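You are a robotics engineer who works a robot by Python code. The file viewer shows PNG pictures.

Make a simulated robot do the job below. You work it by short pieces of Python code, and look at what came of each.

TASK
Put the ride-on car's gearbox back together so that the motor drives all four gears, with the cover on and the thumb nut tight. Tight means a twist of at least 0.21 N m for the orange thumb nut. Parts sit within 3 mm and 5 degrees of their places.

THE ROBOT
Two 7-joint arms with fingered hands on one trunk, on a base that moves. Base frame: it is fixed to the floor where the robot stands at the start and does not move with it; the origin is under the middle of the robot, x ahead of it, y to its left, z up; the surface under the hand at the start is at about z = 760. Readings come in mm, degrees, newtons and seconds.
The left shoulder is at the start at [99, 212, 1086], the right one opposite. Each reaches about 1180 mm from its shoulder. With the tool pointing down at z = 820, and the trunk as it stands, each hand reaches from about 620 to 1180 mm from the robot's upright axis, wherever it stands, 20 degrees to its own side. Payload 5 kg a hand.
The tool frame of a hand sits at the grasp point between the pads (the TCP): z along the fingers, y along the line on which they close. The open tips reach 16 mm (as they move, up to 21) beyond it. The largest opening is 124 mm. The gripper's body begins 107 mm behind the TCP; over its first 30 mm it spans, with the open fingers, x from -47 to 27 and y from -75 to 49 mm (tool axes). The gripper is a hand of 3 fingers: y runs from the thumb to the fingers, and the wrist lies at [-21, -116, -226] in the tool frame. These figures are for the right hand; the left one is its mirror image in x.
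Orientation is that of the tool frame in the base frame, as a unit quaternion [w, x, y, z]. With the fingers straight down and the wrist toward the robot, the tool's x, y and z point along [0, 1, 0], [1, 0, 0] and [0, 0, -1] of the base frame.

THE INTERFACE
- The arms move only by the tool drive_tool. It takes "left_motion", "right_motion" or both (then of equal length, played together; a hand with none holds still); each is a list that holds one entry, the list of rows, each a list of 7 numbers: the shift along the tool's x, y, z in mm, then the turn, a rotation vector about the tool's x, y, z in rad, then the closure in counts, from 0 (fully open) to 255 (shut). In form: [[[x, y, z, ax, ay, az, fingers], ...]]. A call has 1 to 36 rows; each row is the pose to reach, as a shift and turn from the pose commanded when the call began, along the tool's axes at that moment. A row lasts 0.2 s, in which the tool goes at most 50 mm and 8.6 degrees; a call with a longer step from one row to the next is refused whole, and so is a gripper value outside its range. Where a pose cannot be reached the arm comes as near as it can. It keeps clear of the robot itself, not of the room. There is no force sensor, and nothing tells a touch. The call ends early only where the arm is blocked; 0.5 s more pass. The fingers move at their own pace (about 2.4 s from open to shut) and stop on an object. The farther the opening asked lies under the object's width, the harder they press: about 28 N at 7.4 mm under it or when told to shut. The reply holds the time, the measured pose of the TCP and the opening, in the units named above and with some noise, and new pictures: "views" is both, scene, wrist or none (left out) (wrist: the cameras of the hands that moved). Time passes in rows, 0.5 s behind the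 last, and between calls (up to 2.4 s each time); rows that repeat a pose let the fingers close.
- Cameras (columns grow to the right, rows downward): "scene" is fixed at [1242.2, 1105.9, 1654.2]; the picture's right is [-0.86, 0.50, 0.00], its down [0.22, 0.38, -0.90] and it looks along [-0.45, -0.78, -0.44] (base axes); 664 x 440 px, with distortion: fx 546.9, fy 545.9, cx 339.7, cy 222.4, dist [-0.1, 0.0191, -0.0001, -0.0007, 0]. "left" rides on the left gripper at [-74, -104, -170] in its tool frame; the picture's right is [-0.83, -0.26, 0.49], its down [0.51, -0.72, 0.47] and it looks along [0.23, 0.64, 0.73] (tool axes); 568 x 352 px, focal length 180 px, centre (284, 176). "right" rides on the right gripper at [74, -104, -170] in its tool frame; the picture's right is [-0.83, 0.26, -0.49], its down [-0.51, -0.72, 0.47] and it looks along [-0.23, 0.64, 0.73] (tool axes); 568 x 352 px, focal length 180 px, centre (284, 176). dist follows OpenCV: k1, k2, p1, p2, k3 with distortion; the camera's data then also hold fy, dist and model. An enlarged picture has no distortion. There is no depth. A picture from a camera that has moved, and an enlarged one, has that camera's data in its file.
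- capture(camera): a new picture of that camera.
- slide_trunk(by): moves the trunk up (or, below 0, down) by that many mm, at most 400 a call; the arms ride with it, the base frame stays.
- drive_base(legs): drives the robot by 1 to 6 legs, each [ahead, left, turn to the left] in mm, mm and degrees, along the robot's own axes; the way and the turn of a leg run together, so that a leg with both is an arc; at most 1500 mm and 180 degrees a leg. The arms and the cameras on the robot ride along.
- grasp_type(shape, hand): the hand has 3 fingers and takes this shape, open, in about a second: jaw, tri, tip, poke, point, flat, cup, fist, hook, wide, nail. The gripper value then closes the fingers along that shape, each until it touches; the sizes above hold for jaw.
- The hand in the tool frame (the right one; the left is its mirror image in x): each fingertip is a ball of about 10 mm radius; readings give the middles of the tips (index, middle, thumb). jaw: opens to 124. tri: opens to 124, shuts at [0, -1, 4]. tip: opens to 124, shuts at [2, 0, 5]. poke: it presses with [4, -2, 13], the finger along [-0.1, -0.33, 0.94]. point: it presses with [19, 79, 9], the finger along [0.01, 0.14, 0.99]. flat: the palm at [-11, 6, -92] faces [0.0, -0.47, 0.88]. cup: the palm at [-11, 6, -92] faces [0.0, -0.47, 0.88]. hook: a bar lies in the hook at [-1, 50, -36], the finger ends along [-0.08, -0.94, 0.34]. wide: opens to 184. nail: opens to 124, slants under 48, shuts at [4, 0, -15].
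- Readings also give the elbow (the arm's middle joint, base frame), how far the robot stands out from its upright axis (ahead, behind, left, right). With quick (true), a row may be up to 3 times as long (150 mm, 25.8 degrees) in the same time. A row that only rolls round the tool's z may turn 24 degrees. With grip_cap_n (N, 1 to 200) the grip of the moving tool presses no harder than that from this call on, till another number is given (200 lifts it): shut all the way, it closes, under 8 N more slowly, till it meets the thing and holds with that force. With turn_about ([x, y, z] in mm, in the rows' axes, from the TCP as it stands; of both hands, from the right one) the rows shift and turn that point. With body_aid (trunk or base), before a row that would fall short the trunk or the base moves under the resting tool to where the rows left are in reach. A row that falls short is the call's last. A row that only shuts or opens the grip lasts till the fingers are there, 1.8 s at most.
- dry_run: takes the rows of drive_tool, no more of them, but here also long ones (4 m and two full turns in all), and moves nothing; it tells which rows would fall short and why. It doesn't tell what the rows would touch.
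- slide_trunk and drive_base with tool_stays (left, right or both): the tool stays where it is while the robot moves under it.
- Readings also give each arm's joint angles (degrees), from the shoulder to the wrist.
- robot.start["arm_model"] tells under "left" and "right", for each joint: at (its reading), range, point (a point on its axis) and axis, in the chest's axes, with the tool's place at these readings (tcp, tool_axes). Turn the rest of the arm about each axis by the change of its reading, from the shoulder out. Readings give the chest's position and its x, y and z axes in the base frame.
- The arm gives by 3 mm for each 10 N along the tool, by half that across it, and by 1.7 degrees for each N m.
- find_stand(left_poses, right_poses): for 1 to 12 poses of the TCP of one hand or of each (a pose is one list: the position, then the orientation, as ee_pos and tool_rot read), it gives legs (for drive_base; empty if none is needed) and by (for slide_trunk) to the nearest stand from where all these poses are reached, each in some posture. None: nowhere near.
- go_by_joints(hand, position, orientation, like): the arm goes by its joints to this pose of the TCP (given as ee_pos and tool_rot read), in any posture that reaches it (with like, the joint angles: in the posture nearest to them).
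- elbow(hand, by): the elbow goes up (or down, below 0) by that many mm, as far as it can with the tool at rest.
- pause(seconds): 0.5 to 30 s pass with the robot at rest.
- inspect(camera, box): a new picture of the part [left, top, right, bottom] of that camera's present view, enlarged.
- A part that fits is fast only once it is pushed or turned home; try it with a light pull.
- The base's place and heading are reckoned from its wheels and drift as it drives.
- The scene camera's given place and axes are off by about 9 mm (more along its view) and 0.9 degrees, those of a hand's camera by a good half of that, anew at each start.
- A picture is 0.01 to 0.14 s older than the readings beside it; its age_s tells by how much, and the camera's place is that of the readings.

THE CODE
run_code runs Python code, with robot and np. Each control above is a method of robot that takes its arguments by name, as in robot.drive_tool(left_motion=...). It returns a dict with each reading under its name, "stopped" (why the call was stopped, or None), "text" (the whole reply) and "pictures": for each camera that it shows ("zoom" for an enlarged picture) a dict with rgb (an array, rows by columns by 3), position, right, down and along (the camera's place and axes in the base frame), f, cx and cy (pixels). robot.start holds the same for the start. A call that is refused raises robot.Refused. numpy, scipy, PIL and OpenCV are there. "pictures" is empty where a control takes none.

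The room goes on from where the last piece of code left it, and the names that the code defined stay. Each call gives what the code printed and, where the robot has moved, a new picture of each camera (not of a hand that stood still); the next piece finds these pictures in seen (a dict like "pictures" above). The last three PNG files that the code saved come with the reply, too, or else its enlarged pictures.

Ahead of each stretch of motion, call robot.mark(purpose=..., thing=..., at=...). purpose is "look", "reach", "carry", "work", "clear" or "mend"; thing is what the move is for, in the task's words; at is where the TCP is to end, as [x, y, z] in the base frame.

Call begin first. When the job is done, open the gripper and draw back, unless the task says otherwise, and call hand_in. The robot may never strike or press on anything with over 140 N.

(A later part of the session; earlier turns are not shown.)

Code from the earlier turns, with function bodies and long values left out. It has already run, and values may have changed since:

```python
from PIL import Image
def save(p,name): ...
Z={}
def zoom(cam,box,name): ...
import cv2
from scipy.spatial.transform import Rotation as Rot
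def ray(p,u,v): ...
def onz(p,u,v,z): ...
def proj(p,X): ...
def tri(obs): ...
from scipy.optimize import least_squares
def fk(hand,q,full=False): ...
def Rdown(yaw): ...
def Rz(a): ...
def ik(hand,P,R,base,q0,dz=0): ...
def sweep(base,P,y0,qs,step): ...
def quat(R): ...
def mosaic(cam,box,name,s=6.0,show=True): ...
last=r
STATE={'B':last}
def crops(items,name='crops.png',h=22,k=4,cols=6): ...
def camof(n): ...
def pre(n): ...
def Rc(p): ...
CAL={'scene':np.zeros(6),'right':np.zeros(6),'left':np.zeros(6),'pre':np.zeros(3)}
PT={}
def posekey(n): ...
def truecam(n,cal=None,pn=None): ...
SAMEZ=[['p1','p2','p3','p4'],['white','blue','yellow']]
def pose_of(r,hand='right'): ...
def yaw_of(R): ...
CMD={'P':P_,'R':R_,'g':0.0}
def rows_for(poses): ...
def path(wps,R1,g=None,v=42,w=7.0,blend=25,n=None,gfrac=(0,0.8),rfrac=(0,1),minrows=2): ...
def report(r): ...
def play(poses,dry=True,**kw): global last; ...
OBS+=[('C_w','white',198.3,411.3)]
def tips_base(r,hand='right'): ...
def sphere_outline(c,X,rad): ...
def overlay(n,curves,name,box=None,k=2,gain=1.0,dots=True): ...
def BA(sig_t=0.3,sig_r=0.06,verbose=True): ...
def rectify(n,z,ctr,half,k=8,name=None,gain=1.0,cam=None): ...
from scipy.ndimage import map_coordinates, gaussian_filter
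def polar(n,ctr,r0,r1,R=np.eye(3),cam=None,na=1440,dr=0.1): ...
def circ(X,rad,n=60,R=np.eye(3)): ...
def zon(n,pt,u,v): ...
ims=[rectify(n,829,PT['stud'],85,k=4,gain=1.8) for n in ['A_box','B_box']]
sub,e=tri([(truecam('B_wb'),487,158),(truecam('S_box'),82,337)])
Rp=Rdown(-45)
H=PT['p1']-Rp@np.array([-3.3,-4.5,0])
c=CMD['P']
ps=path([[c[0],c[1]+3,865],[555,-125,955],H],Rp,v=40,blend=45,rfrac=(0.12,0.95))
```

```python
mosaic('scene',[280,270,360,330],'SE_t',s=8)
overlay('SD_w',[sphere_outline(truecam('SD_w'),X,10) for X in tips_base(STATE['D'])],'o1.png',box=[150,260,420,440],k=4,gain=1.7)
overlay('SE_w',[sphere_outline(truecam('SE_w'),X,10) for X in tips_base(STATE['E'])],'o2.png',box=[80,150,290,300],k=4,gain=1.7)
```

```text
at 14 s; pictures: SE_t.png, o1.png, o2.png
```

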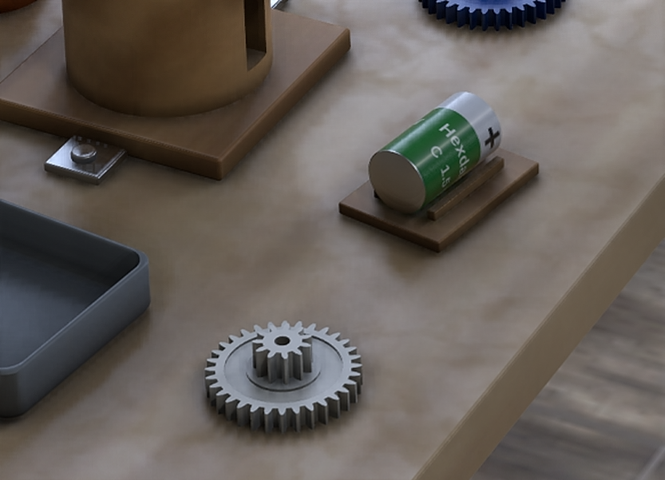

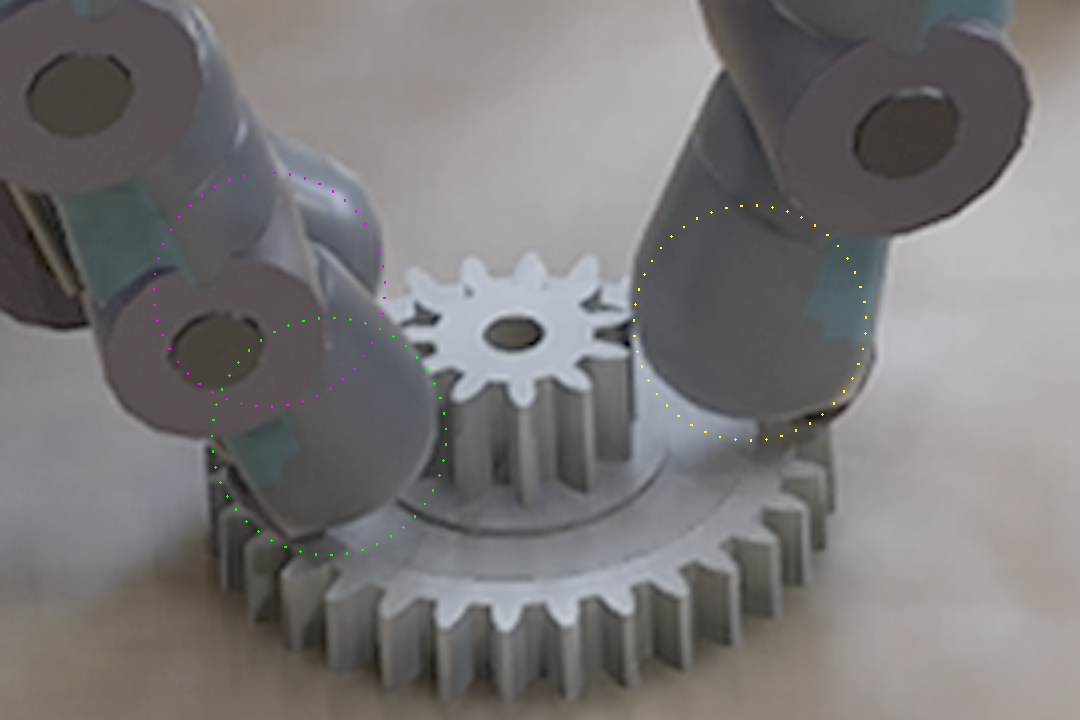

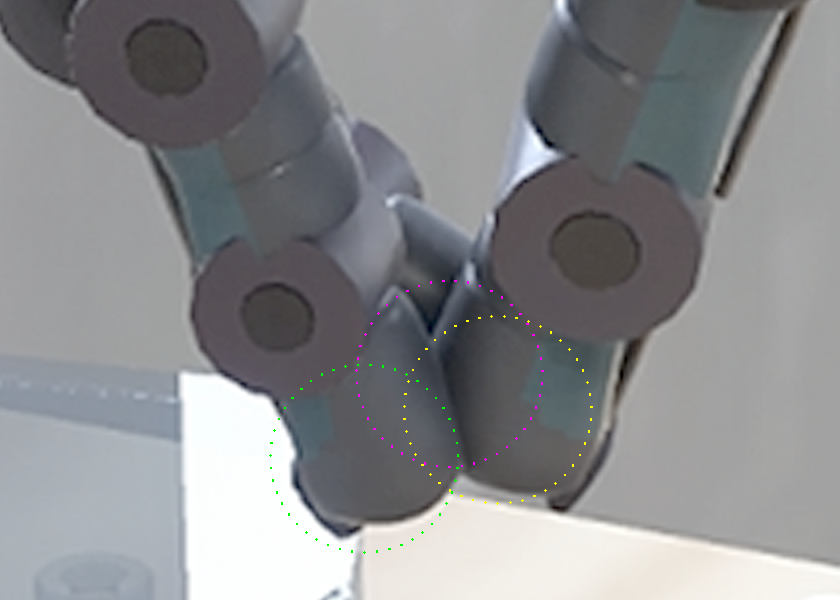

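```python
for s,n in [('B','B_box'),('C','C_w'),('D','D_w'),('E','E_w')]:
    P,R=pose_of(STATE[s]); print(s,R.T@(Z[n]['position']-P),np.degrees(Rot.from_matrix(R.T@Rc(Z[n])).as_rotvec()))
mosaic('right',[0,225,94,305],'E_b',show=False); mosaic('right',[135,300,229,352],'E_p',show=False); mosaic('right',[300,215,394,310],'E_r',show=False)
it=[]
for n,ls in [('E_w',['p1','p2','p3','p4','stud','mot']),('SE_w',['p1','p2','p3','p4','stud','mot','cov','yellow']),('E_b',['blue']),('E_p',['prop']),('E_r',['red'])]:
    for l in ls: it.append((n,l,*proj(truecam(n),PT[l]).round(1)))
crops(it,h=18,k=5)
```

```text
B [  73.71 -104.39 -170.41] [-31.77  48.91 144.26]
C [  73.88 -100.26 -170.69] [-32.09  48.64 144.15]
D [  71.99 -102.87 -170.95] [-31.76  48.82 144.23]
E [  73.21 -103.01 -171.3 ] [-31.94  48.99 144.18]
at 14 s; pictures: crops.png
```

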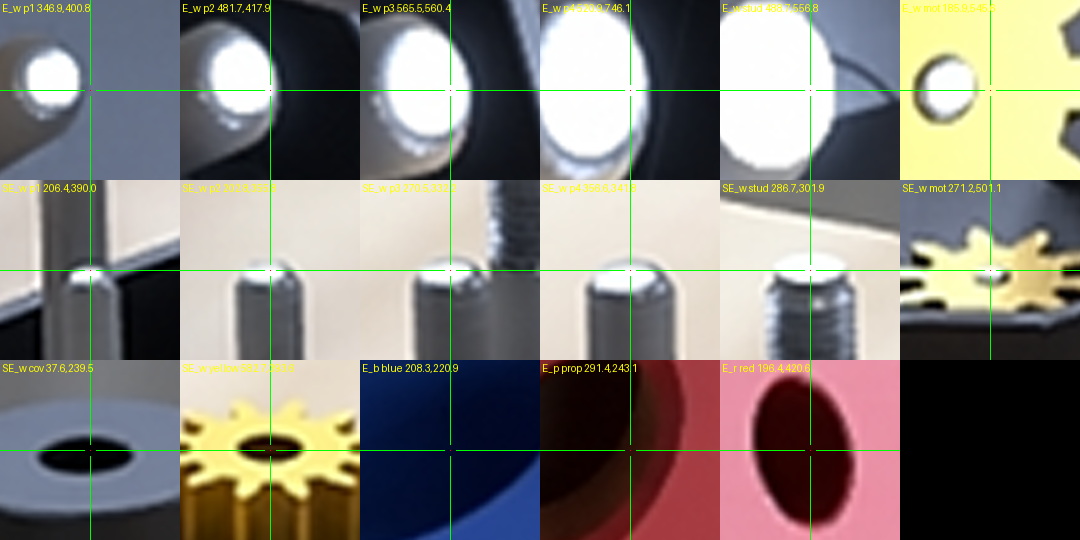

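```python
print(seen.keys(), seen['right']['position'],Z['E_w']['position'],Z['E_b']['position'],robot.capture(camera='right')['pictures']['right']['position'])
print(STATE['C']['text']); print(STATE['D']['text'])
def blob(n,u,v,rad,dark=True,thr=None):
    g=Z[n]['rgb'].astype(float).sum(2); l,t=int(max(0,u-rad)),int(max(0,v-rad)); w=g[t:int(v+rad),l:int(u+rad)]
    w=w if dark else -w; th=(np.percentile(w,3)+np.percentile(w,85))/2 if thr is None else thr
    m=(w<th).astype(np.uint8); k,lab,st,cen=cv2.connectedComponentsWithStats(m); i=1+np.argmax(st[1:,4]); return cen[i]+[l,t],st[i]
print(blob('E_r',195,421,24))
OBS+=[('E_w','p1',339.6,398.2),('E_w','p2',476.3,414.9),('E_w','p3',561.5,558.7),('E_w','p4',513.5,745.3),('E_w','stud',480,555.3),('E_w','mot',178.2,545.7),('E_r','red',195,421),
 ('SE_w','p4',357.7,341.8),('SE_w','stud',286.6,301.3),('SE_w','cov',36.7,240.5)]
OBS=[o for o in OBS if not (o[1]=='mot' and o[0]=='s_box')]+[('s_box','mot',323.7,259.5)]
BA()
save(Z['E_b'],'E_b.png');save(Z['E_p'],'E_p.png');save(Z['E_r'],'E_r.png')
```

```text
dict_keys(['scene', 'right', 'left']) [ 416.1 -290.5 1108. ] [ 416.1 -290.5 1108. ] [ 416.1 -290.5 1108. ] [ 416.1 -290.5 1108. ]
clock: 7.2
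left_ee_pos: [539.6, 260.3, 1116.3]
left_tool_rot: [0.0, 0.706, 0.708, -0.001]
left_finger_gap: 123.7
left_shape: jaw
left_fingertips: [[-8.8, 70.8, 3.6], [15.9, 72.2, 4.3], [0.2, -71.8, 1.9]]
left_joint angles: [128.4, 15.7, -59.8, 106.6, 60.5, -115.1, 75.1]
left_elbow: [415.7, 668.0, 1124.4]
right_ee_pos: [699.9, 2.4, 850.1]
right_tool_rot: [-0.002, 0.819, 0.574, 0.002]
right_finger_gap: 49.6
right_shape: jaw
right_fingertips: [[8.8, 35.2, 5.3], [-16.7, 34.8, 4.6], [-0.5, -35.9, 4.4]]
right_joint angles: [-19.1, 132.1, 38.9, 100.1, 69.1, -50.0, 80.4]
right_elbow: [246.6, -196.0, 1254.9]
right joints allow a turn about the tool's z of: [110.0, -170.0]
trunk travel left (down, up): [-275.0, 288.0]
robot x, y, heading: [-152.2, 354.0, -0.4]
stands out: [924.0, 297.0, 393.0, 649.0]
chest position: [-66.9, 354.3, 1099.1]
chest axes: [[0.8078, 0.0007, -0.5895], [-0.0008, 1.0, 0.0001], [0.5895, 0.0004, 0.8078]]
clock: 10.0
left_ee_pos: [539.5, 260.6, 1116.2]
left_tool_rot: [0.0, 0.706, 0.708, -0.001]
left_finger_gap: 123.7
left_shape: jaw
left_fingertips: [[-8.8, 70.8, 3.6], [15.9, 72.2, 4.3], [0.2, -71.8, 1.9]]
left_joint angles: [128.4, 15.8, -59.8, 106.6, 60.5, -115.1, 75.1]
left_elbow: [415.7, 668.0, 1124.4]
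right_ee_pos: [702.9, 1.8, 784.1]
right_tool_rot: [-0.001, 0.819, 0.574, 0.002]
right_finger_gap: 17.0
right_shape: jaw
right_fingertips: [[8.2, 12.2, 5.2], [-14.7, 14.5, 5.6], [0.4, -25.4, 4.3]]
right_joint angles: [-24.8, 132.9, 38.0, 99.2, 62.6, -46.7, 86.3]
right_elbow: [263.3, -190.6, 1229.5]
right joints allow a turn about the tool's z of: [110.0, -30.0]
trunk travel left (down, up): [-275.0, 288.0]
robot x, y, heading: [-152.2, 354.0, -0.3]
stands out: [910.0, 297.0, 394.0, 644.0]
chest position: [-66.9, 354.4, 1099.0]
chest axes: [[0.8078, 0.0008, -0.5894], [-0.0009, 1.0, 0.0], [0.5894, 0.0006, 0.8078]]
(array([194.89, 420.84]), array([ 14,   9,  21,  30, 463], dtype=int32))
cost 19.360441194210754
scene [ 0.08 -6.98 -0.42 -0.35 -0.46  0.84] +- [2.79 2.75 3.29 0.09 0.09 0.12]
right [-0.16  5.12  7.5   0.25  0.23 -0.02] +- [0.78 0.91 1.24 0.11 0.08 0.08]
left [-0.34 -0.15  5.31  0.32  0.02  0.22] +- [2.3  2.2  2.09 0.27 0.23 0.21]
pre [ 0.27 -0.67  0.12] +- [1.17 1.24 0.09]
blue [ 501.61 -190.44  778.85] +- [0.71 0.8  1.32]
cov [ 371.12 -703.66  819.03] +- [0.96 1.13 1.61]
mot [ 419.15 -382.56  822.01] +- [0.69 0.73 1.32]
nut [ 306.45 -240.34  773.15] +- [0.74 0.74 1.36]
p1 [ 433.19 -413.17  866.48] +- [0.67 0.75 1.3 ]
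p2 [ 417.22 -445.67  866.49] +- [0.7  0.78 1.3 ]
p3 [ 379.35 -451.95  866.55] +- [0.72 0.78 1.3 ]
p4 [ 352.4  -421.99  866.46] +- [0.74 0.74 1.3 ]
prop [ 359.36 -305.74  771.51] +- [0.74 0.76 1.36]
red [ 290.7  -560.49  779.16] +- [0.96 0.87 1.46]
stud [ 392.27 -413.22  898.33] +- [0.68 0.74 1.28]
white [701.13  -1.35 778.92] +- [0.69 0.89 1.33]
yellow [ 193.41 -480.63  778.91] +- [0.94 0.91 1.34]
at 14 s; pictures: E_b.png, E_p.png, E_r.png
```

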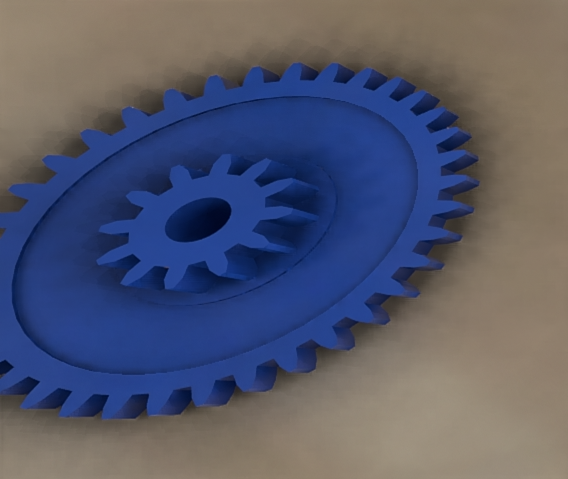

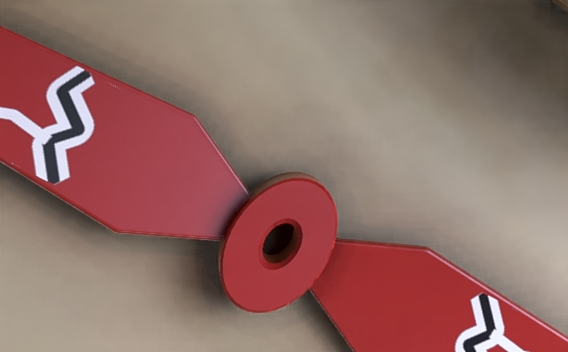

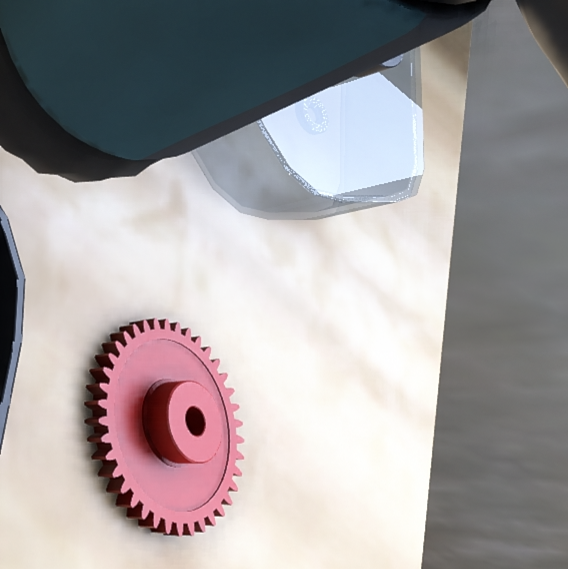

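```python
OBS+=[('E_b','blue',198.2,219.5),('E_p','prop',282,243.3)]
BA(verbose=False); print(CAL['right'],PT['white'],PT['p1'])
c,_=blob('SE_t',282.5,340.5,12); W2=onz(truecam('SE_t'),*c,PT['white'][2]); print(c,W2)
Rg=Rdown(-20); T=W2+Rg@np.array([3.7,-1.7,0]); T[2]=803
robot.mark(purpose='mend',thing='white gear',at=T.round(1).tolist())
ps=path([[555,-125,955],[T[0],T[1],860],T],Rg,g=203,v=42,blend=45,rfrac=(0,0.8),gfrac=(0,0.5))
r=play(ps); STATE['F']=last
mosaic('right',[235,170,329,265],'F_w'); mosaic('scene',[280,270,360,330],'SF_w',s=8)
```

```text
[ 0.2   4.85  7.46  0.17  0.19 -0.01] [701.18  -1.72 778.35] [ 433.04 -413.53  866.15]
[281.94 340.36] [695.86  -1.22 778.35]
dry: every row is in reach
right fingertips at the last pose, as now bent (base frame): [[705.0, 8.0, 798.0], [695.0, -14.0, 799.0], [691.0, 3.0, 800.0]]
t 17.6 stopped None P [698.3   0.7 802.7] yaw -20.20 dP [ 2.77 -2.14 -0.3 ] dR [-0.16  0.03 -0.2 ] gap 24.7 tips [[9.3, 22.0, 6.2], [-15.6, 22.2, 5.1], [0.1, -23.7, 4.1]] q [-22.3, 133.2, 37.0, 100.2, 64.3, -47.6, 85.7] elbow [260.7, -191.0, 1243.4] chest [-66.6, 354.1, 1099.3]
at 18 s; pictures: scene, right, F_w.png, SF_w.png
```

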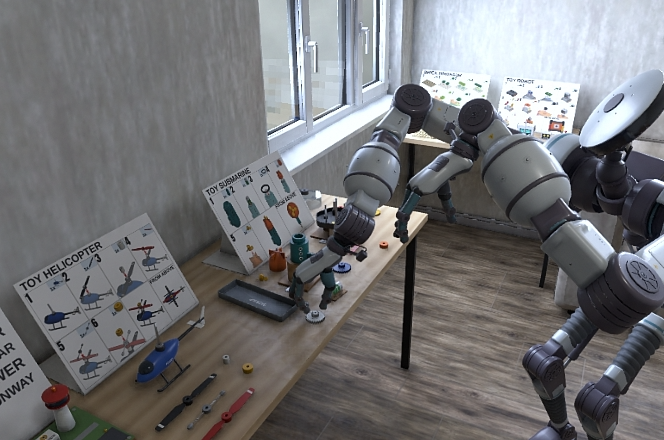

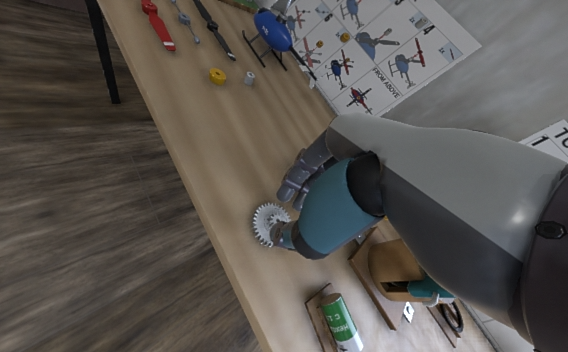

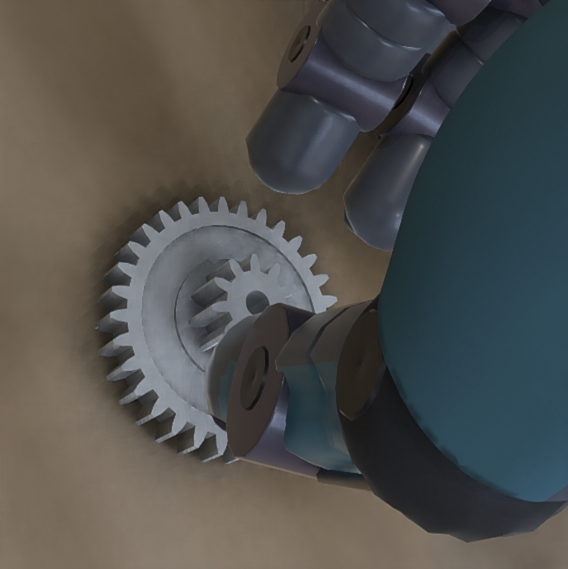

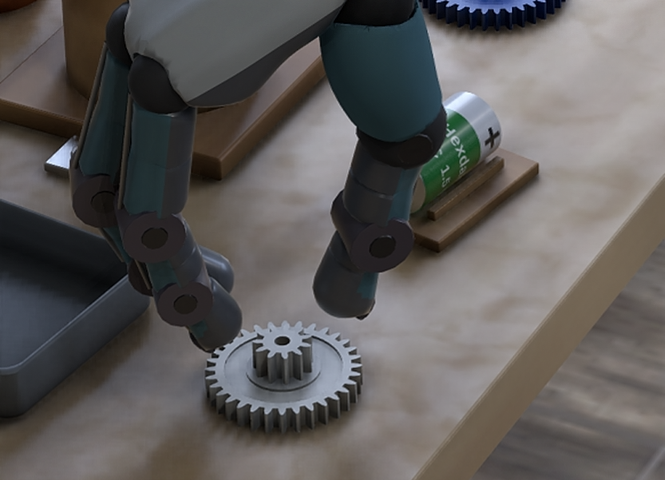

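```python
P,R=pose_of(last); print(R.T@(Z['F_w']['position']-P))
c1,_=blob('SF_w',282.5,340.5,12)
crops([('F_w','w',257.5,303),('SF_w','w',*c1)],h=22,k=6)
OBS+=[('F_w','white2',257.5,303.2),('SF_w','white2',*c1)]; SAMEZ[1].append('white2')
BA()
X=PT['white2']; print('gear in tool',R.T@(X-P))
```

```text
[  75.19 -103.52 -172.46]
cost 21.232768024994552
scene [ 0.08 -7.66 -3.3  -0.37 -0.46  0.82] +- [2.57 2.63 2.9  0.08 0.08 0.1 ]
right [ 0.4   4.71  7.16  0.17  0.18 -0.02] +- [0.71 0.87 1.21 0.1  0.08 0.07]
left [-0.51 -0.05  5.28  0.32  0.01  0.26] +- [2.31 2.2  2.08 0.27 0.23 0.21]
pre [ 0.19 -1.47  0.13] +- [1.14 1.11 0.09]
blue [ 501.36 -190.74  778.44] +- [0.67 0.73 1.26]
cov [ 370.77 -704.7   818.57] +- [0.88 0.92 1.51]
mot [ 418.93 -382.83  821.73] +- [0.67 0.7  1.28]
nut [ 306.04 -240.43  772.93] +- [0.69 0.72 1.33]
p1 [ 433.05 -413.55  866.34] +- [0.66 0.71 1.26]
p2 [ 417.04 -446.12  866.35] +- [0.68 0.72 1.27]
p3 [ 379.08 -452.41  866.43] +- [0.69 0.72 1.27]
p4 [ 352.05 -422.4   866.35] +- [0.68 0.7  1.26]
prop [ 359.06 -305.87  771.22] +- [0.67 0.71 1.3 ]
red [ 290.1  -561.14  778.82] +- [0.83 0.78 1.39]
stud [ 392.06 -413.62  898.3 ] +- [0.66 0.7  1.25]
white [701.13  -1.5  778.5 ] +- [0.68 0.84 1.27]
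white2 [695.91  -0.55 778.5 ] +- [0.7  0.86 1.27]
yellow [ 192.71 -481.22  778.51] +- [0.8  0.83 1.27]
gear in tool [-1.93 -1.82 24.2 ]
at 18 s; pictures: crops.png
```

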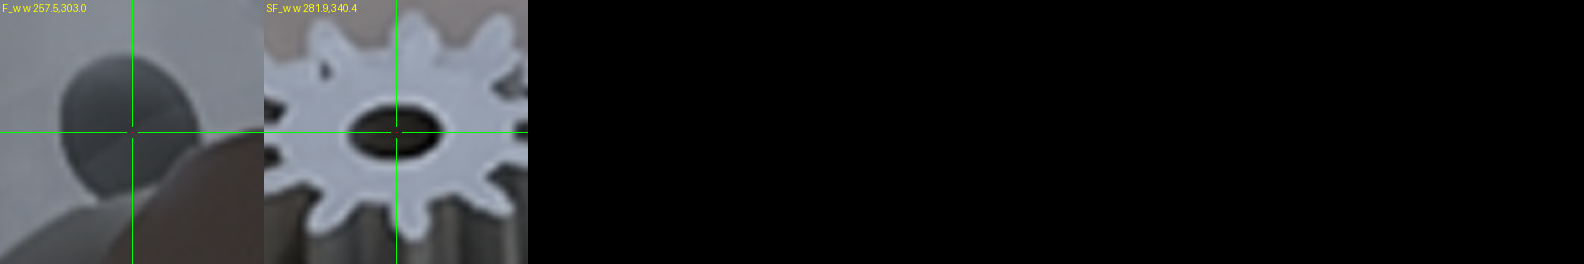

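```python
def camtool(r=None):
    p=robot.capture(camera='right')['pictures']['right']; return p
for i in range(2):
    r=robot.pause(seconds=0.5); p=camtool(); P,R=pose_of(r)
    print(r['clock'],P,r['right_tool_rot'],'cam',p['position'],p['along'].tolist(),p['right'].tolist(),R.T@(p['position']-P),r['right_joint angles'],r['right_fingertips'])
print(Z['F_w']['position'],Z['F_w']['along'].tolist(),Z['F_w']['right'].tolist())
print(robot.dry_run(right_motion=[[[0,0,0,0,0,0,203]]])['text'])
```

```text
18.1 [698.4   0.4 802.8] [0.001, 0.82, 0.572, -0.001] cam [627.1 107.2 975. ] [0.5213, -0.4406, -0.7309] [-0.0429, -0.8689, 0.4932] [  75.12 -103.71 -172.46] [-22.3, 133.1, 37.0, 100.2, 64.2, -47.6, 85.8] [[9.3, 22.0, 6.2], [-15.6, 22.2, 5.1], [0.1, -23.7, 4.1]]
18.6 [698.4   0.3 802.9] [0.001, 0.82, 0.572, -0.001] cam [627.2 107.1 975. ] [0.5214, -0.4407, -0.7308] [-0.0431, -0.8688, 0.4933] [  75.16 -103.62 -172.36] [-22.3, 133.1, 37.0, 100.2, 64.2, -47.6, 85.8] [[9.3, 22.0, 6.2], [-15.6, 22.2, 5.1], [0.1, -23.7, 4.1]]
[627.2 107.5 974.9] [0.5206, -0.441, -0.7312] [-0.0421, -0.8686, 0.4938]
every row is in reach
right fingertips at the last pose, as now bent (base frame): [[721.0, 2.0, 798.0], [712.0, -22.0, 798.0], [676.0, 9.0, 799.0]]
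at 19 s; pictures: scene
```

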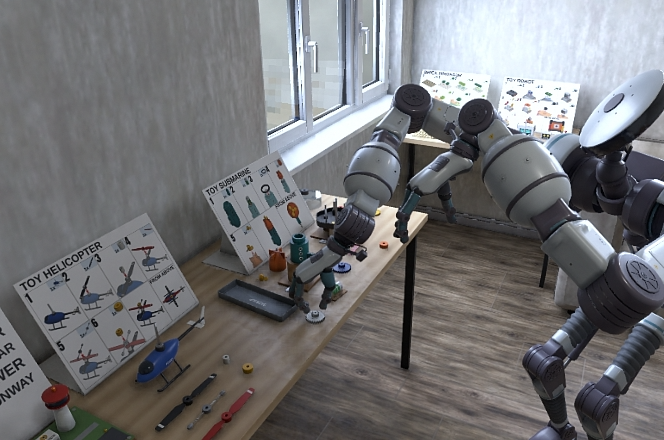

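```python
ims=[]
for s,n in [('C','C_w'),('F','F_w'),('D','D_w'),('E','E_w')]:
    c=truecam(n); tb=tips_base(STATE[s]); ctr=proj(c,np.mean(tb,0))
    overlay(n,[sphere_outline(c,X,10) for X in tb],'t.png',box=[ctr[0]-140,ctr[1]-170,ctr[0]+130,ctr[1]+260],k=1.3,gain=1.7); ims.append(np.array(Image.open('t.png')))
h=min(i.shape[0] for i in ims); Image.fromarray(np.hstack([i[:h] for i in ims])).save('o1.png')
overlay('SF_w',[sphere_outline(truecam('SF_w'),X,10) for X in tips_base(STATE['F'])],'o2.png',box=[150,220,420,440],k=3.5,gain=1.7)
import os; os.remove('t.png')
for s in 'BCDEF':
    r=STATE[s]; A=np.array(r['chest axes']).T; p,a=fk('right',r['right_joint angles']); P,R=pose_of(r); n={'B':'B_box'}.get(s,s+'_w')
    Pm=A@p+r['chest position']; print(s,'TCP-model',R.T@(P-Pm),'cam-model',R.T@(Z[n]['position']-Pm))
```

```text
B TCP-model [ 0.37 -0.14  1.98] cam-model [  74.08 -104.53 -168.43]
C TCP-model [ 0.82 -0.59  0.29] cam-model [  74.7  -100.84 -170.4 ]
D TCP-model [2.25 1.47 0.13] cam-model [  74.24 -101.41 -170.82]
E TCP-model [ 0.69 -0.41  0.65] cam-model [  73.9  -103.42 -170.65]
F TCP-model [-0.42  0.88  0.87] cam-model [  74.77 -102.64 -171.59]
at 19 s; pictures: o1.png, o2.png
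```

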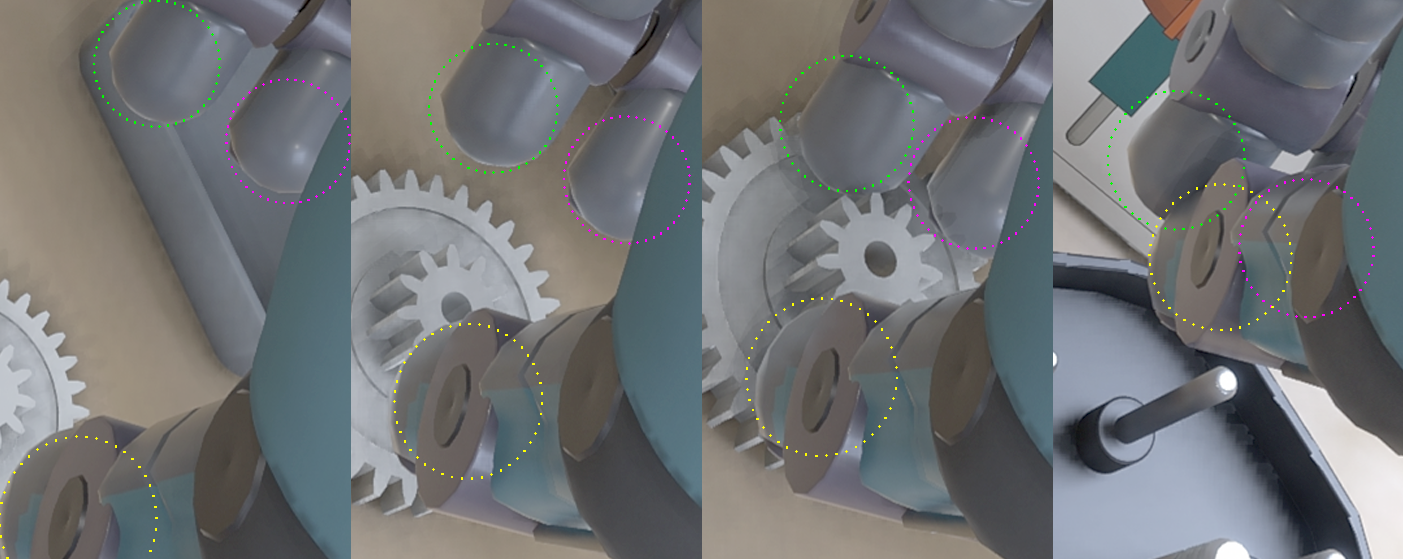

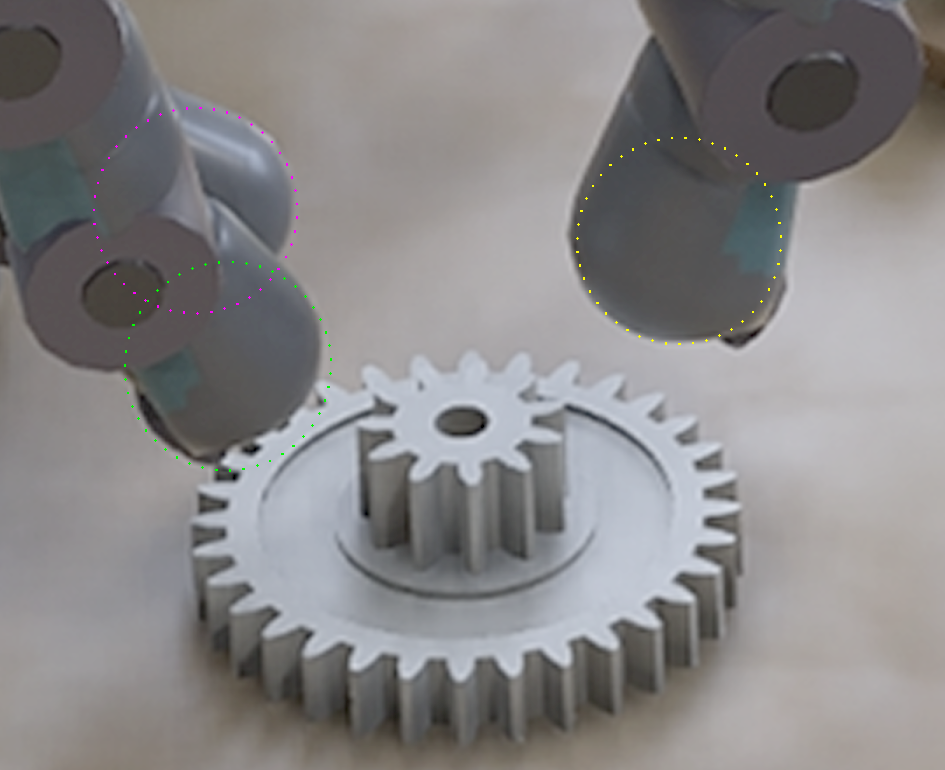

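```python
def rebase():
    # keep my record of the commanded pose in step with the measured one (free air only)
    P,R=pose_of(last); CMD['P']=P; CMD['R']=R
rebase(); P,R=pose_of(last)
T=P+R@np.array([1.5,-2.6,0]); T[2]=P[2]-22
robot.mark(purpose='mend',thing='white gear',at=T.round(1).tolist())
ps=path([[T[0],T[1],P[2]-6],T],R,v=7,blend=4,n=5)
r=play(ps,dry=False); STATE['G']=last
mosaic('right',[235,170,329,265],'G_w'); mosaic('scene',[290,290,340,330],'SG_w',s=12)
print(R.T@(Z['G_w']['position']-pose_of(last)[0]),Z['G_w']['position']-Z['F_w']['position'])
```

```text
t 19.8 stopped None P [696.8   3.9 783.9] yaw -20.36 dP [0.42 0.89 3.2 ] dR [ 0.04 -0.25 -0.16] gap 25.4 tips [[9.3, 22.0, 6.2], [-15.6, 22.2, 5.1], [0.5, -23.2, 4.6]] q [-24.2, 133.4, 36.9, 100.2, 61.7, -46.9, 88.3] elbow [265.1, -191.8, 1235.2] chest [-65.5, 354.3, 1099.8]
[  73.54 -103.13 -169.86] [ -1.7   1.5 -21.4]
at 20 s; pictures: scene, right, G_w.png, SG_w.png
```

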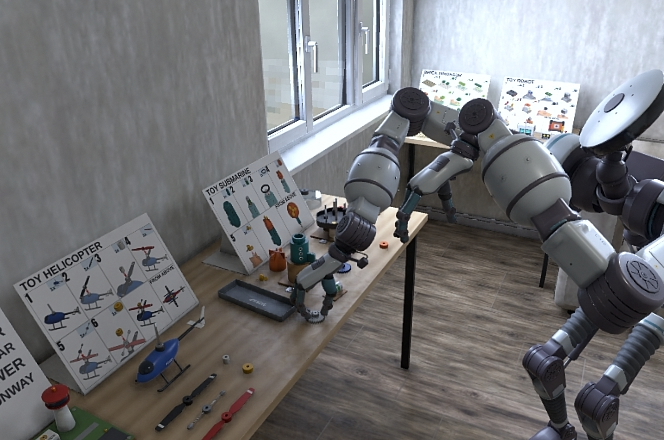

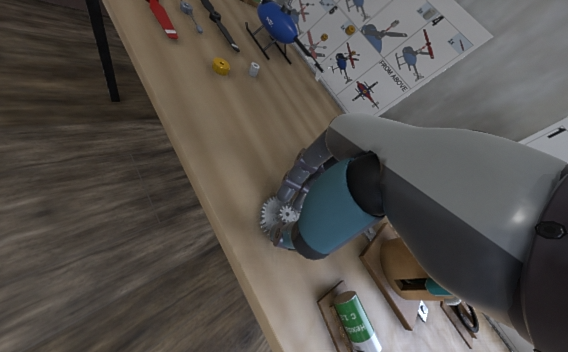

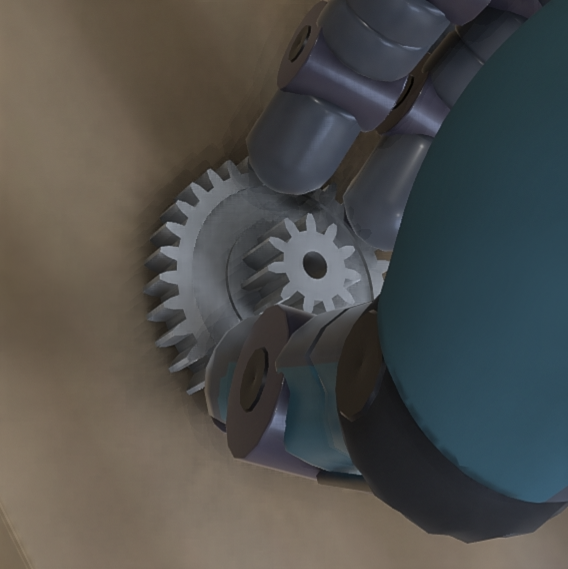

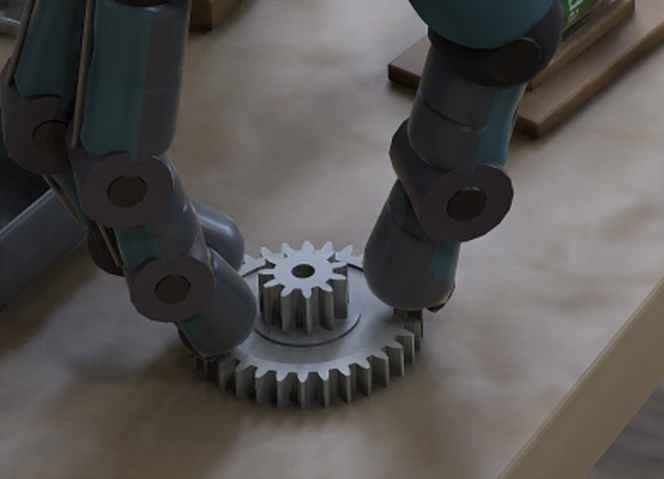

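```python
GE={'white':dict(N=32,n=11,bore=2.75),'yellow':dict(N=34,n=12,bore=3.25),'blue':dict(N=36,n=12,bore=3.75),'red':dict(N=38,n=0,bore=4.25),'mot':dict(N=0,n=10,bore=0)}
SH=dict(hw=11.3,add=1.6,ded=1.9,w=[1.25,1.05,0.3],wp=[1.15,1.05,0.3],addp=1.6,dedp=1.9,hub=12.0)
def tooth_pts(N,add,ded,w,ph):
    rp=0.8*N; prof=np.array([[rp-ded,w[0]],[rp,w[1]],[rp+add,w[2]]]); P=[];Nn=[]
    for sg in (1,-1):
        for a,b in ((0,1),(1,2)):
            d=prof[b]-prof[a]; n=np.array([-d[1],d[0]])/np.linalg.norm(d)
            for t in (0.35,0.7) if a==0 else (0.25,0.65):
                q=prof[a]+t*d; P.append([q[0],sg*q[1]]); Nn.append([n[0],sg*n[1]])
    P.append([rp+add,0]); Nn.append([1,0]); h=np.pi/N
    P.append([(rp-ded)*np.cos(h),(rp-ded)*np.sin(h)]); Nn.append([np.cos(h),np.sin(h)])
    P=np.array(P)@[1,1j]; Nn=np.array(Nn)@[1,1j]; e=np.exp(1j*(np.radians(ph)+2*np.pi*np.arange(N)/N))
    return np.outer(e,P).ravel(),np.outer(e,Nn).ravel()
def gear_model(g,phw,php,sh=None):
    sh=sh or SH; G=GE[g]; P=[];Nn=[];K=[]
    def add(p,n,z,k): P.append(np.c_[p.real,p.imag,np.full(len(p),z)]); Nn.append(np.c_[n.real,n.imag,0*n.real]); K.append(np.full(len(p),k))
    e=np.exp(2j*np.pi*np.arange(40)/40)
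    if G['N']: add(*tooth_pts(G['N'],sh['add'],sh['ded'],sh['w'],phw),-sh['hw'],0)
    if G['n']: add(*tooth_pts(G['n'],sh['addp'],sh['dedp'],sh['wp'],php),0,1)
    else: add(sh['hub']*e,e,0,1)
    if G['bore']: add(G['bore']*e,-e,0,2)
    return np.vstack(P),np.vstack(Nn),np.concatenate(K)
def Rt(tx,ty): return Rot.from_rotvec(np.radians([tx,ty,0])).as_matrix()
_SM={}
def smooth(n):
    if n not in _SM or _SM[n][0] is not Z[n]['rgb']: _SM[n]=(Z[n]['rgb'],cv2.GaussianBlur(Z[n]['rgb'].astype(np.float32),(0,0),0.7))
    return _SM[n][1]
def samp(n,uv):
    im=smooth(n); return np.stack([map_coordinates(im[...,k],[uv[...,1],uv[...,0]],order=1,cval=-999) for k in range(3)],-1)
def find_edges(n,c,X,Nn,K,rng,face=None,tol=22,gmin=3.0):
    u=proj(c,X); T=np.cross(Nn,np.cross(Nn[0],Nn[len(Nn)//7+3])/ (1e-9+np.linalg.norm(np.cross(Nn[0],Nn[len(Nn)//7+3]))))
    t2=proj(c,X+0.1*T)-u; t2/=np.linalg.norm(t2,axis=1)[:,None]; n2=np.c_[-t2[:,1],t2[:,0]]
    d=proj(c,X+0.1*Nn)-u; sc=np.sum(n2*d,1); n2*=np.sign(sc)[:,None]; pxmm=np.abs(sc)*10
    s=np.arange(-rng,rng+.01,0.25); pr=samp(n,u[:,None,:]+n2[:,None,:]*s[None,:,None])
    gr=np.linalg.norm(np.gradient(pr,0.25,axis=1),axis=2); gr2=gr*np.exp(-0.5*(s/(rng*0.9))**2)
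    i=gr2[:,1:-1].argmax(1)+1; j=np.arange(len(i)); w=np.clip(gr-0.6*gr[j,i][:,None],0,None)*(np.abs(s[None]-s[i][:,None])<1.6)
    off=(w*s).sum(1)/(w.sum(1)+1e-9); E=u+n2*off[:,None]
    ins=samp(n,E-n2*np.minimum(2.2,0.5*pxmm+0.6)[:,None]); ok=(gr[j,i]>gmin)&(np.abs(off)<rng-0.4)&(pr.min((1,2))>=0)
    if face is not None: ok&=np.linalg.norm(ins-face,axis=1)<tol
    return E,n2,ok
def face_color(n,c,g,x):
    G=GE[g]; rr=(G['bore']+ (0.8*G['n']-1.9 if G['n'] else 11))/2 if G['bore'] else 4
    a=samp(n,proj(c,circ(x[:3],rr,R=Rt(*x[3:5])))); return np.median(a,0)
def init_phase(n,c,g,x):
    G=GE[g]; out=[]; fc=face_color(n,c,g,x)
    for N,z in ((G['N'],-SH['hw']),(G['n'],0)):
        if not N: out.append(0); continue
        R=Rt(*x[3:5]); a=np.arange(720)*np.pi/360; acc=0
        for rr in (0.8*N-0.6,0.8*N,0.8*N+0.5):
            v=samp(n,proj(c,circ(x[:3]+R@[0,0,z],rr,720,R))); m=np.exp(-(np.linalg.norm(v-fc,axis=1)/22)**2); acc+=np.sum((m-m.mean())*np.exp(1j*N*a))
        out.append(np.degrees(np.angle(acc))/N)
    return out
def fit_gear(g,pics,X0,tilt=(0,0),fixtilt=False,fixz=False,ph=None,cams=None,shape=False,rngs=(4,3,2.5,2,2),show=None,tol=30,quiet=False):
    cams=cams or {n:truecam(n) for n in pics}; x=np.r_[X0,tilt,0,0].astype(float)
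    x[5:7]=ph if ph is not None else init_phase(pics[0],cams[pics[0]],g,x)
    sv=np.r_[SH['hw'],SH['add'],SH['ded'],SH['w'],SH['wp'],SH['addp'],SH['dedp'],SH['hub']]
    mk=lambda v:dict(hw=v[0],add=v[1],ded=v[2],w=list(v[3:6]),wp=list(v[6:9]),addp=v[9],dedp=v[10],hub=v[11])
    if shape: x=np.r_[x,sv]
    x0=x.copy()
    def geo(x):
        P,Nn,K=gear_model(g,x[5],x[6],mk(x[7:]) if shape else None); R=Rt(*x[3:5]); return P@R.T+x[:3],Nn@R.T,K
    for rng in rngs:
        X,Nn,K=geo(x); ed={}
        for n in pics:
            pxmm=cams[n]['f']/np.linalg.norm(x[:3]-cams[n]['position'])
            ed[n]=find_edges(n,cams[n],X,Nn,K,max(1.5,rng*min(1,pxmm/4)),face_color(n,cams[n],g,x),tol)
        def f(x):
            X,_,_=geo(x); r=[np.sum((proj(cams[n],X[ok])-E[ok])*n2[ok],1) for n,(E,n2,ok) in ed.items()]
            r.append((x[3:5]-x0[3:5])*(100 if fixtilt else 0.02)); r.append([(x[2]-x0[2])*(100 if fixz else 0.001),(x[5]-x0[5])*1e-3,(x[6]-x0[6])*1e-3])
            if shape: r.append((x[7:]-sv)*0.1)
            return np.concatenate(r)
        s=least_squares(f,x,loss='cauchy',f_scale=0.6); x=s.x
    if not quiet: print(g,pics,'x',x[:7],'n',[int(e[2].sum()) for e in ed.values()],'med res %.2f'%np.median(np.abs(s.fun)),x[7:] if shape else '')
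    if show:
        X,_,_=geo(x); ims=[]
        for n in pics:
            u=proj(cams[n],X); ok=ed[n][2]; ctr=(u.max(0)+u.min(0))/2; h=(u.max(0)-u.min(0)).max()/2+15
            overlay(n,[u[ok],u[~ok]],show,box=[ctr[0]-h,ctr[1]-h,ctr[0]+h,ctr[1]+h],k=320/h,gain=1.2); ims.append(np.array(Image.open(show))[:638,:638])
        Image.fromarray(np.hstack(ims)).save(show)
    return x
x=fit_gear('blue',['E_b','B_wb','s_blue'],PT['blue'],shape=True,fixtilt=True,show='f1.png')
x=fit_gear('white',['C_w','s_white'],PT['white'],shape=True,fixtilt=True,show='f2.png')
x=fit_gear('red',['E_r','B_far'],PT['red'],shape=True,fixtilt=True,show='f3.png')
```

```text
blue ['E_b', 'B_wb', 's_blue'] x [ 501.44 -190.69  778.31   -0.16   -0.      3.61   13.6 ] n [460, 462, 454] med res 0.17 [11.    1.63  1.96  1.38  1.08  0.47  1.08  1.08  0.48  1.63  1.97 12.  ]
white ['C_w', 's_white'] x [701.19  -1.31 778.53  -0.    -0.     2.84   0.9 ] n [408, 456] med res 0.36 [11.01  1.72  1.92  1.38  1.1   0.44  1.09  1.12  0.43  1.7   1.92 12.  ]
red ['E_r', 'B_far'] x [ 290.34 -560.59  779.36   -0.     -0.     -3.82   -0.  ] n [445, 407] med res 0.24 [10.94  1.58  1.9   1.45  1.16  0.56  1.15  1.05  0.3   1.6   1.9  11.47]
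at 20 s; pictures: f1.png, f2.png, f3.png
```

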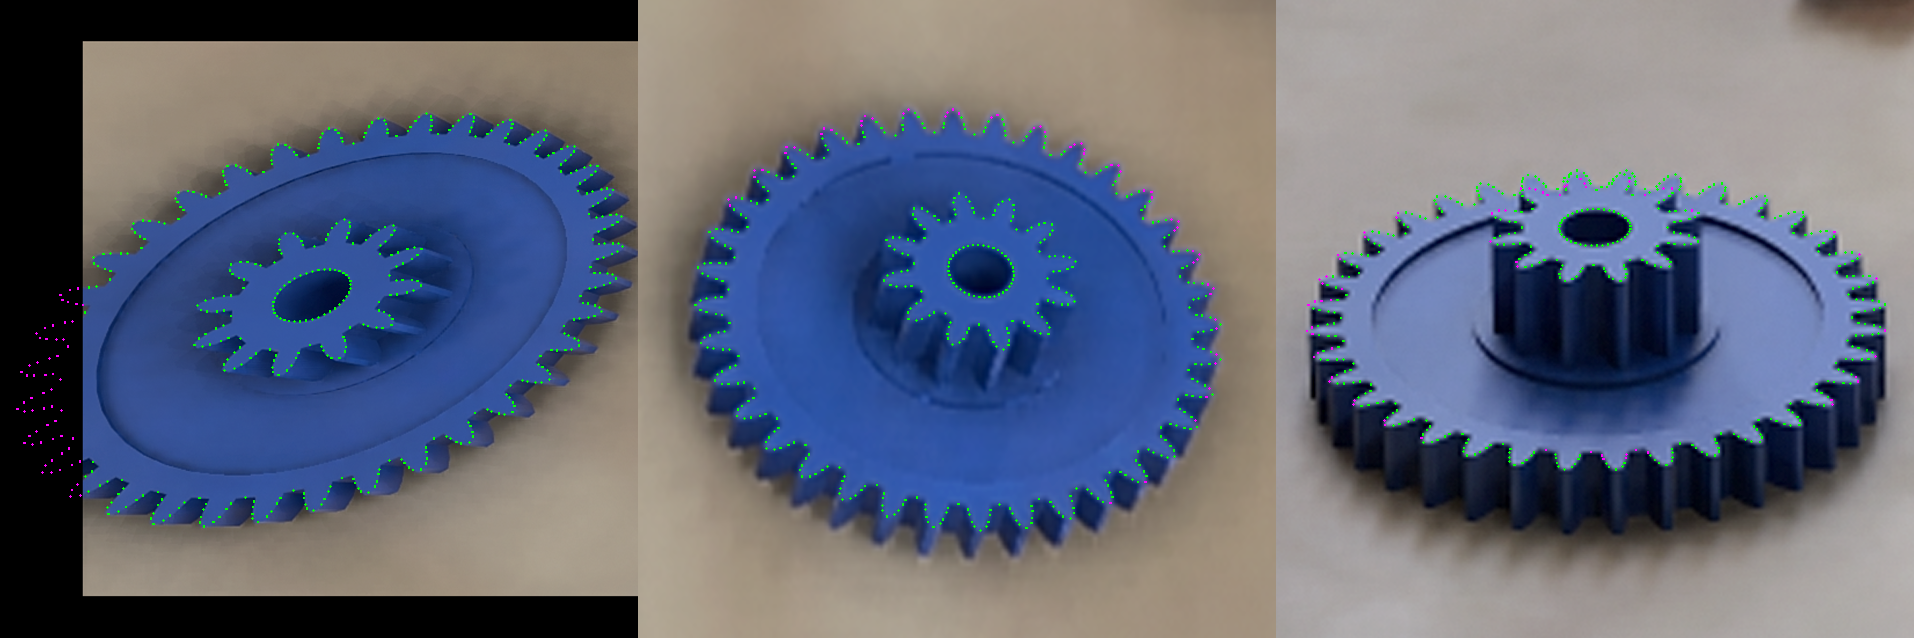

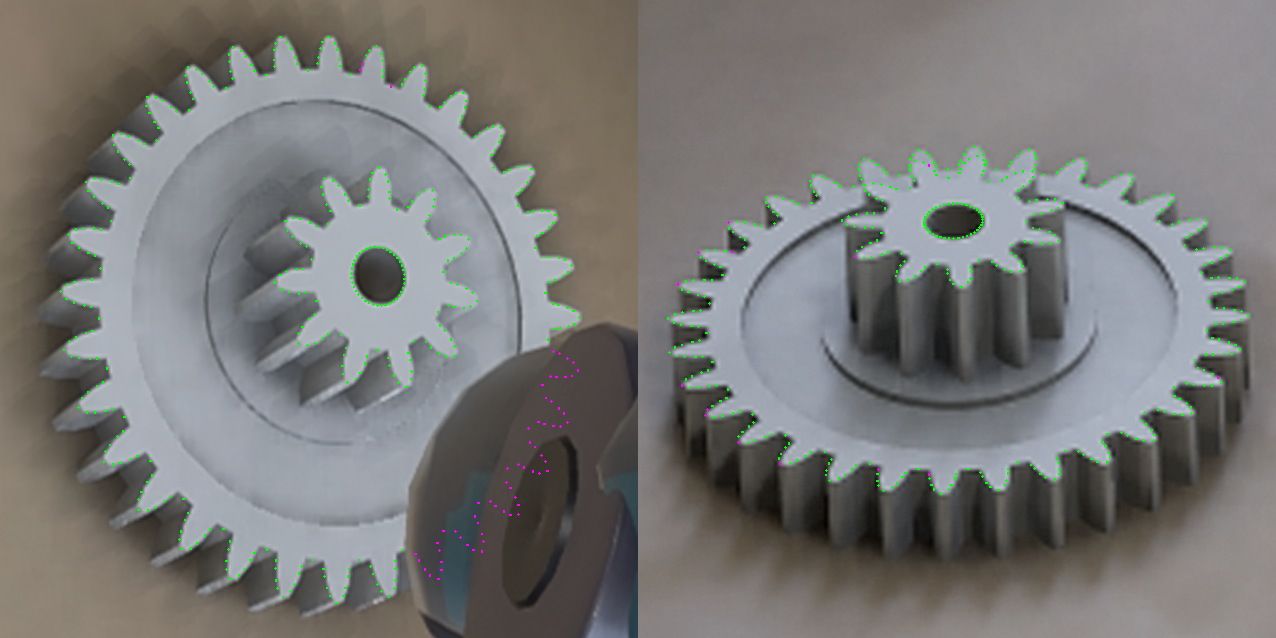

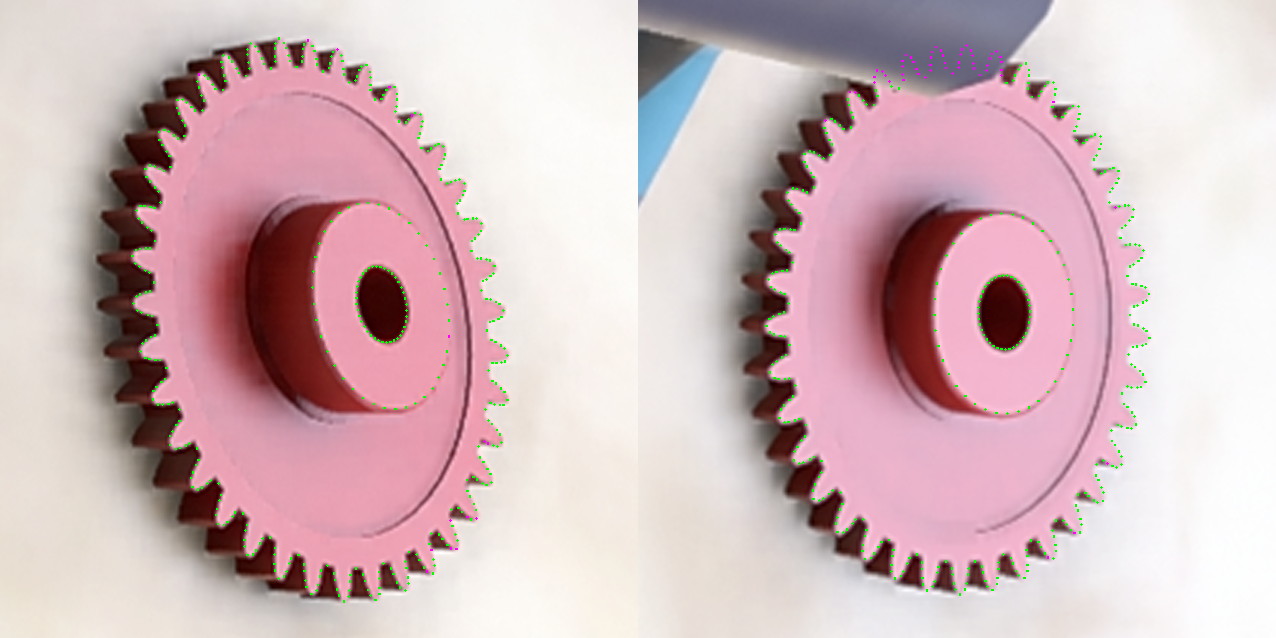

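```python
SH.update(hw=11.0,add=1.64,ded=1.96,w=[1.38,1.09,0.46],wp=[1.08,1.09,0.46],addp=1.64,dedp=1.96,hub=11.5)
def camtoolframe(n):
    # tool frame rigidly tied to the hand camera's given pose
    p=Z[n]; R=Rc(p)@RCT.T; return p['position']-R@np.array([74.,-104,-170.4]),R
RCT=Rot.from_matrix([pose_of(STATE[s])[1].T@Rc(Z[n]) for s,n in [('B','B_box'),('D','D_w'),('E','E_w'),('F','F_w'),('G','G_w')]]+[pose_of(robot.start)[1].T@Rc(Z['A_box'])]).mean().as_matrix()
for s,(u,v),(us,vs) in [('C',(198.3,411.3),(291,348)),('D',(296,346),(278.5,344)),('F',(257.5,303),(282,340.4)),('G',(315,264.5),(303,270.5))]:
    n=s+'_w'; ns='S'+n
    xs=fit_gear('white',[ns],onz(truecam(ns),us,vs,778.5),fixtilt=True,fixz=True)
    xh=fit_gear('white',[n],onz(truecam(n),u,v,778.5),fixtilt=True,show='f_'+s+'.png')
    P,R=camtoolframe(n); print('   ',s,'hand-scene',xh[:3]-xs[:3],'gear in cam-tool',R.T@(xh[:3]-P),'TCP by cam',P,'TCP read',pose_of(STATE[s])[0])
```

```text
white ['SC_w'] x [701.23  -1.36 778.5   -0.    -0.     2.87   0.97] n [355] med res 0.11 
white ['C_w'] x [701.05  -1.07 779.34   0.    -0.     2.86   0.79] n [408] med res 0.11 
    C hand-scene [-0.18  0.29  0.84] gear in cam-tool [-1.99 -0.89 71.18] TCP by cam [702.73   0.35 850.52] TCP read [699.9   2.4 850.1]
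white ['SD_w'] x [697.74   0.14 778.5   -0.     0.     3.66   1.63] n [200] med res 0.10 
white ['D_w'] x [696.98   0.49 778.72   0.     0.     3.59   1.55] n [192] med res 0.13 
    D hand-scene [-0.76  0.35  0.22] gear in cam-tool [-1.29 -6.1   5.82] TCP by cam [703.15  -0.4  784.55] TCP read [702.9   1.8 784.1]
white ['SF_w'] x [695.94  -0.77 778.5   -0.    -0.     4.8    2.7 ] n [380] med res 0.10 
white ['F_w'] x [695.32   0.4  780.1    0.    -0.     4.73   2.77] n [242] med res 0.10 
    F hand-scene [-0.61  1.17  1.6 ] gear in cam-tool [-2.46 -2.98 24.56] TCP by cam [698.99   1.72 804.65] TCP read [698.3   0.7 802.7]
white ['SG_w'] x [695.98  -0.61 778.5   -0.     0.     4.8    2.67] n [240] med res 0.15 
white ['G_w'] x [696.35   0.15 778.71  -0.    -0.     4.91   2.89] n [199] med res 0.12 
    G hand-scene [0.37 0.76 0.21] gear in cam-tool [-3.44 -0.76  5.  ] TCP by cam [698.23   3.14 783.7 ] TCP read [696.8   3.9 783.9]
at 20 s; pictures: f_D.png, f_F.png, f_G.png
```

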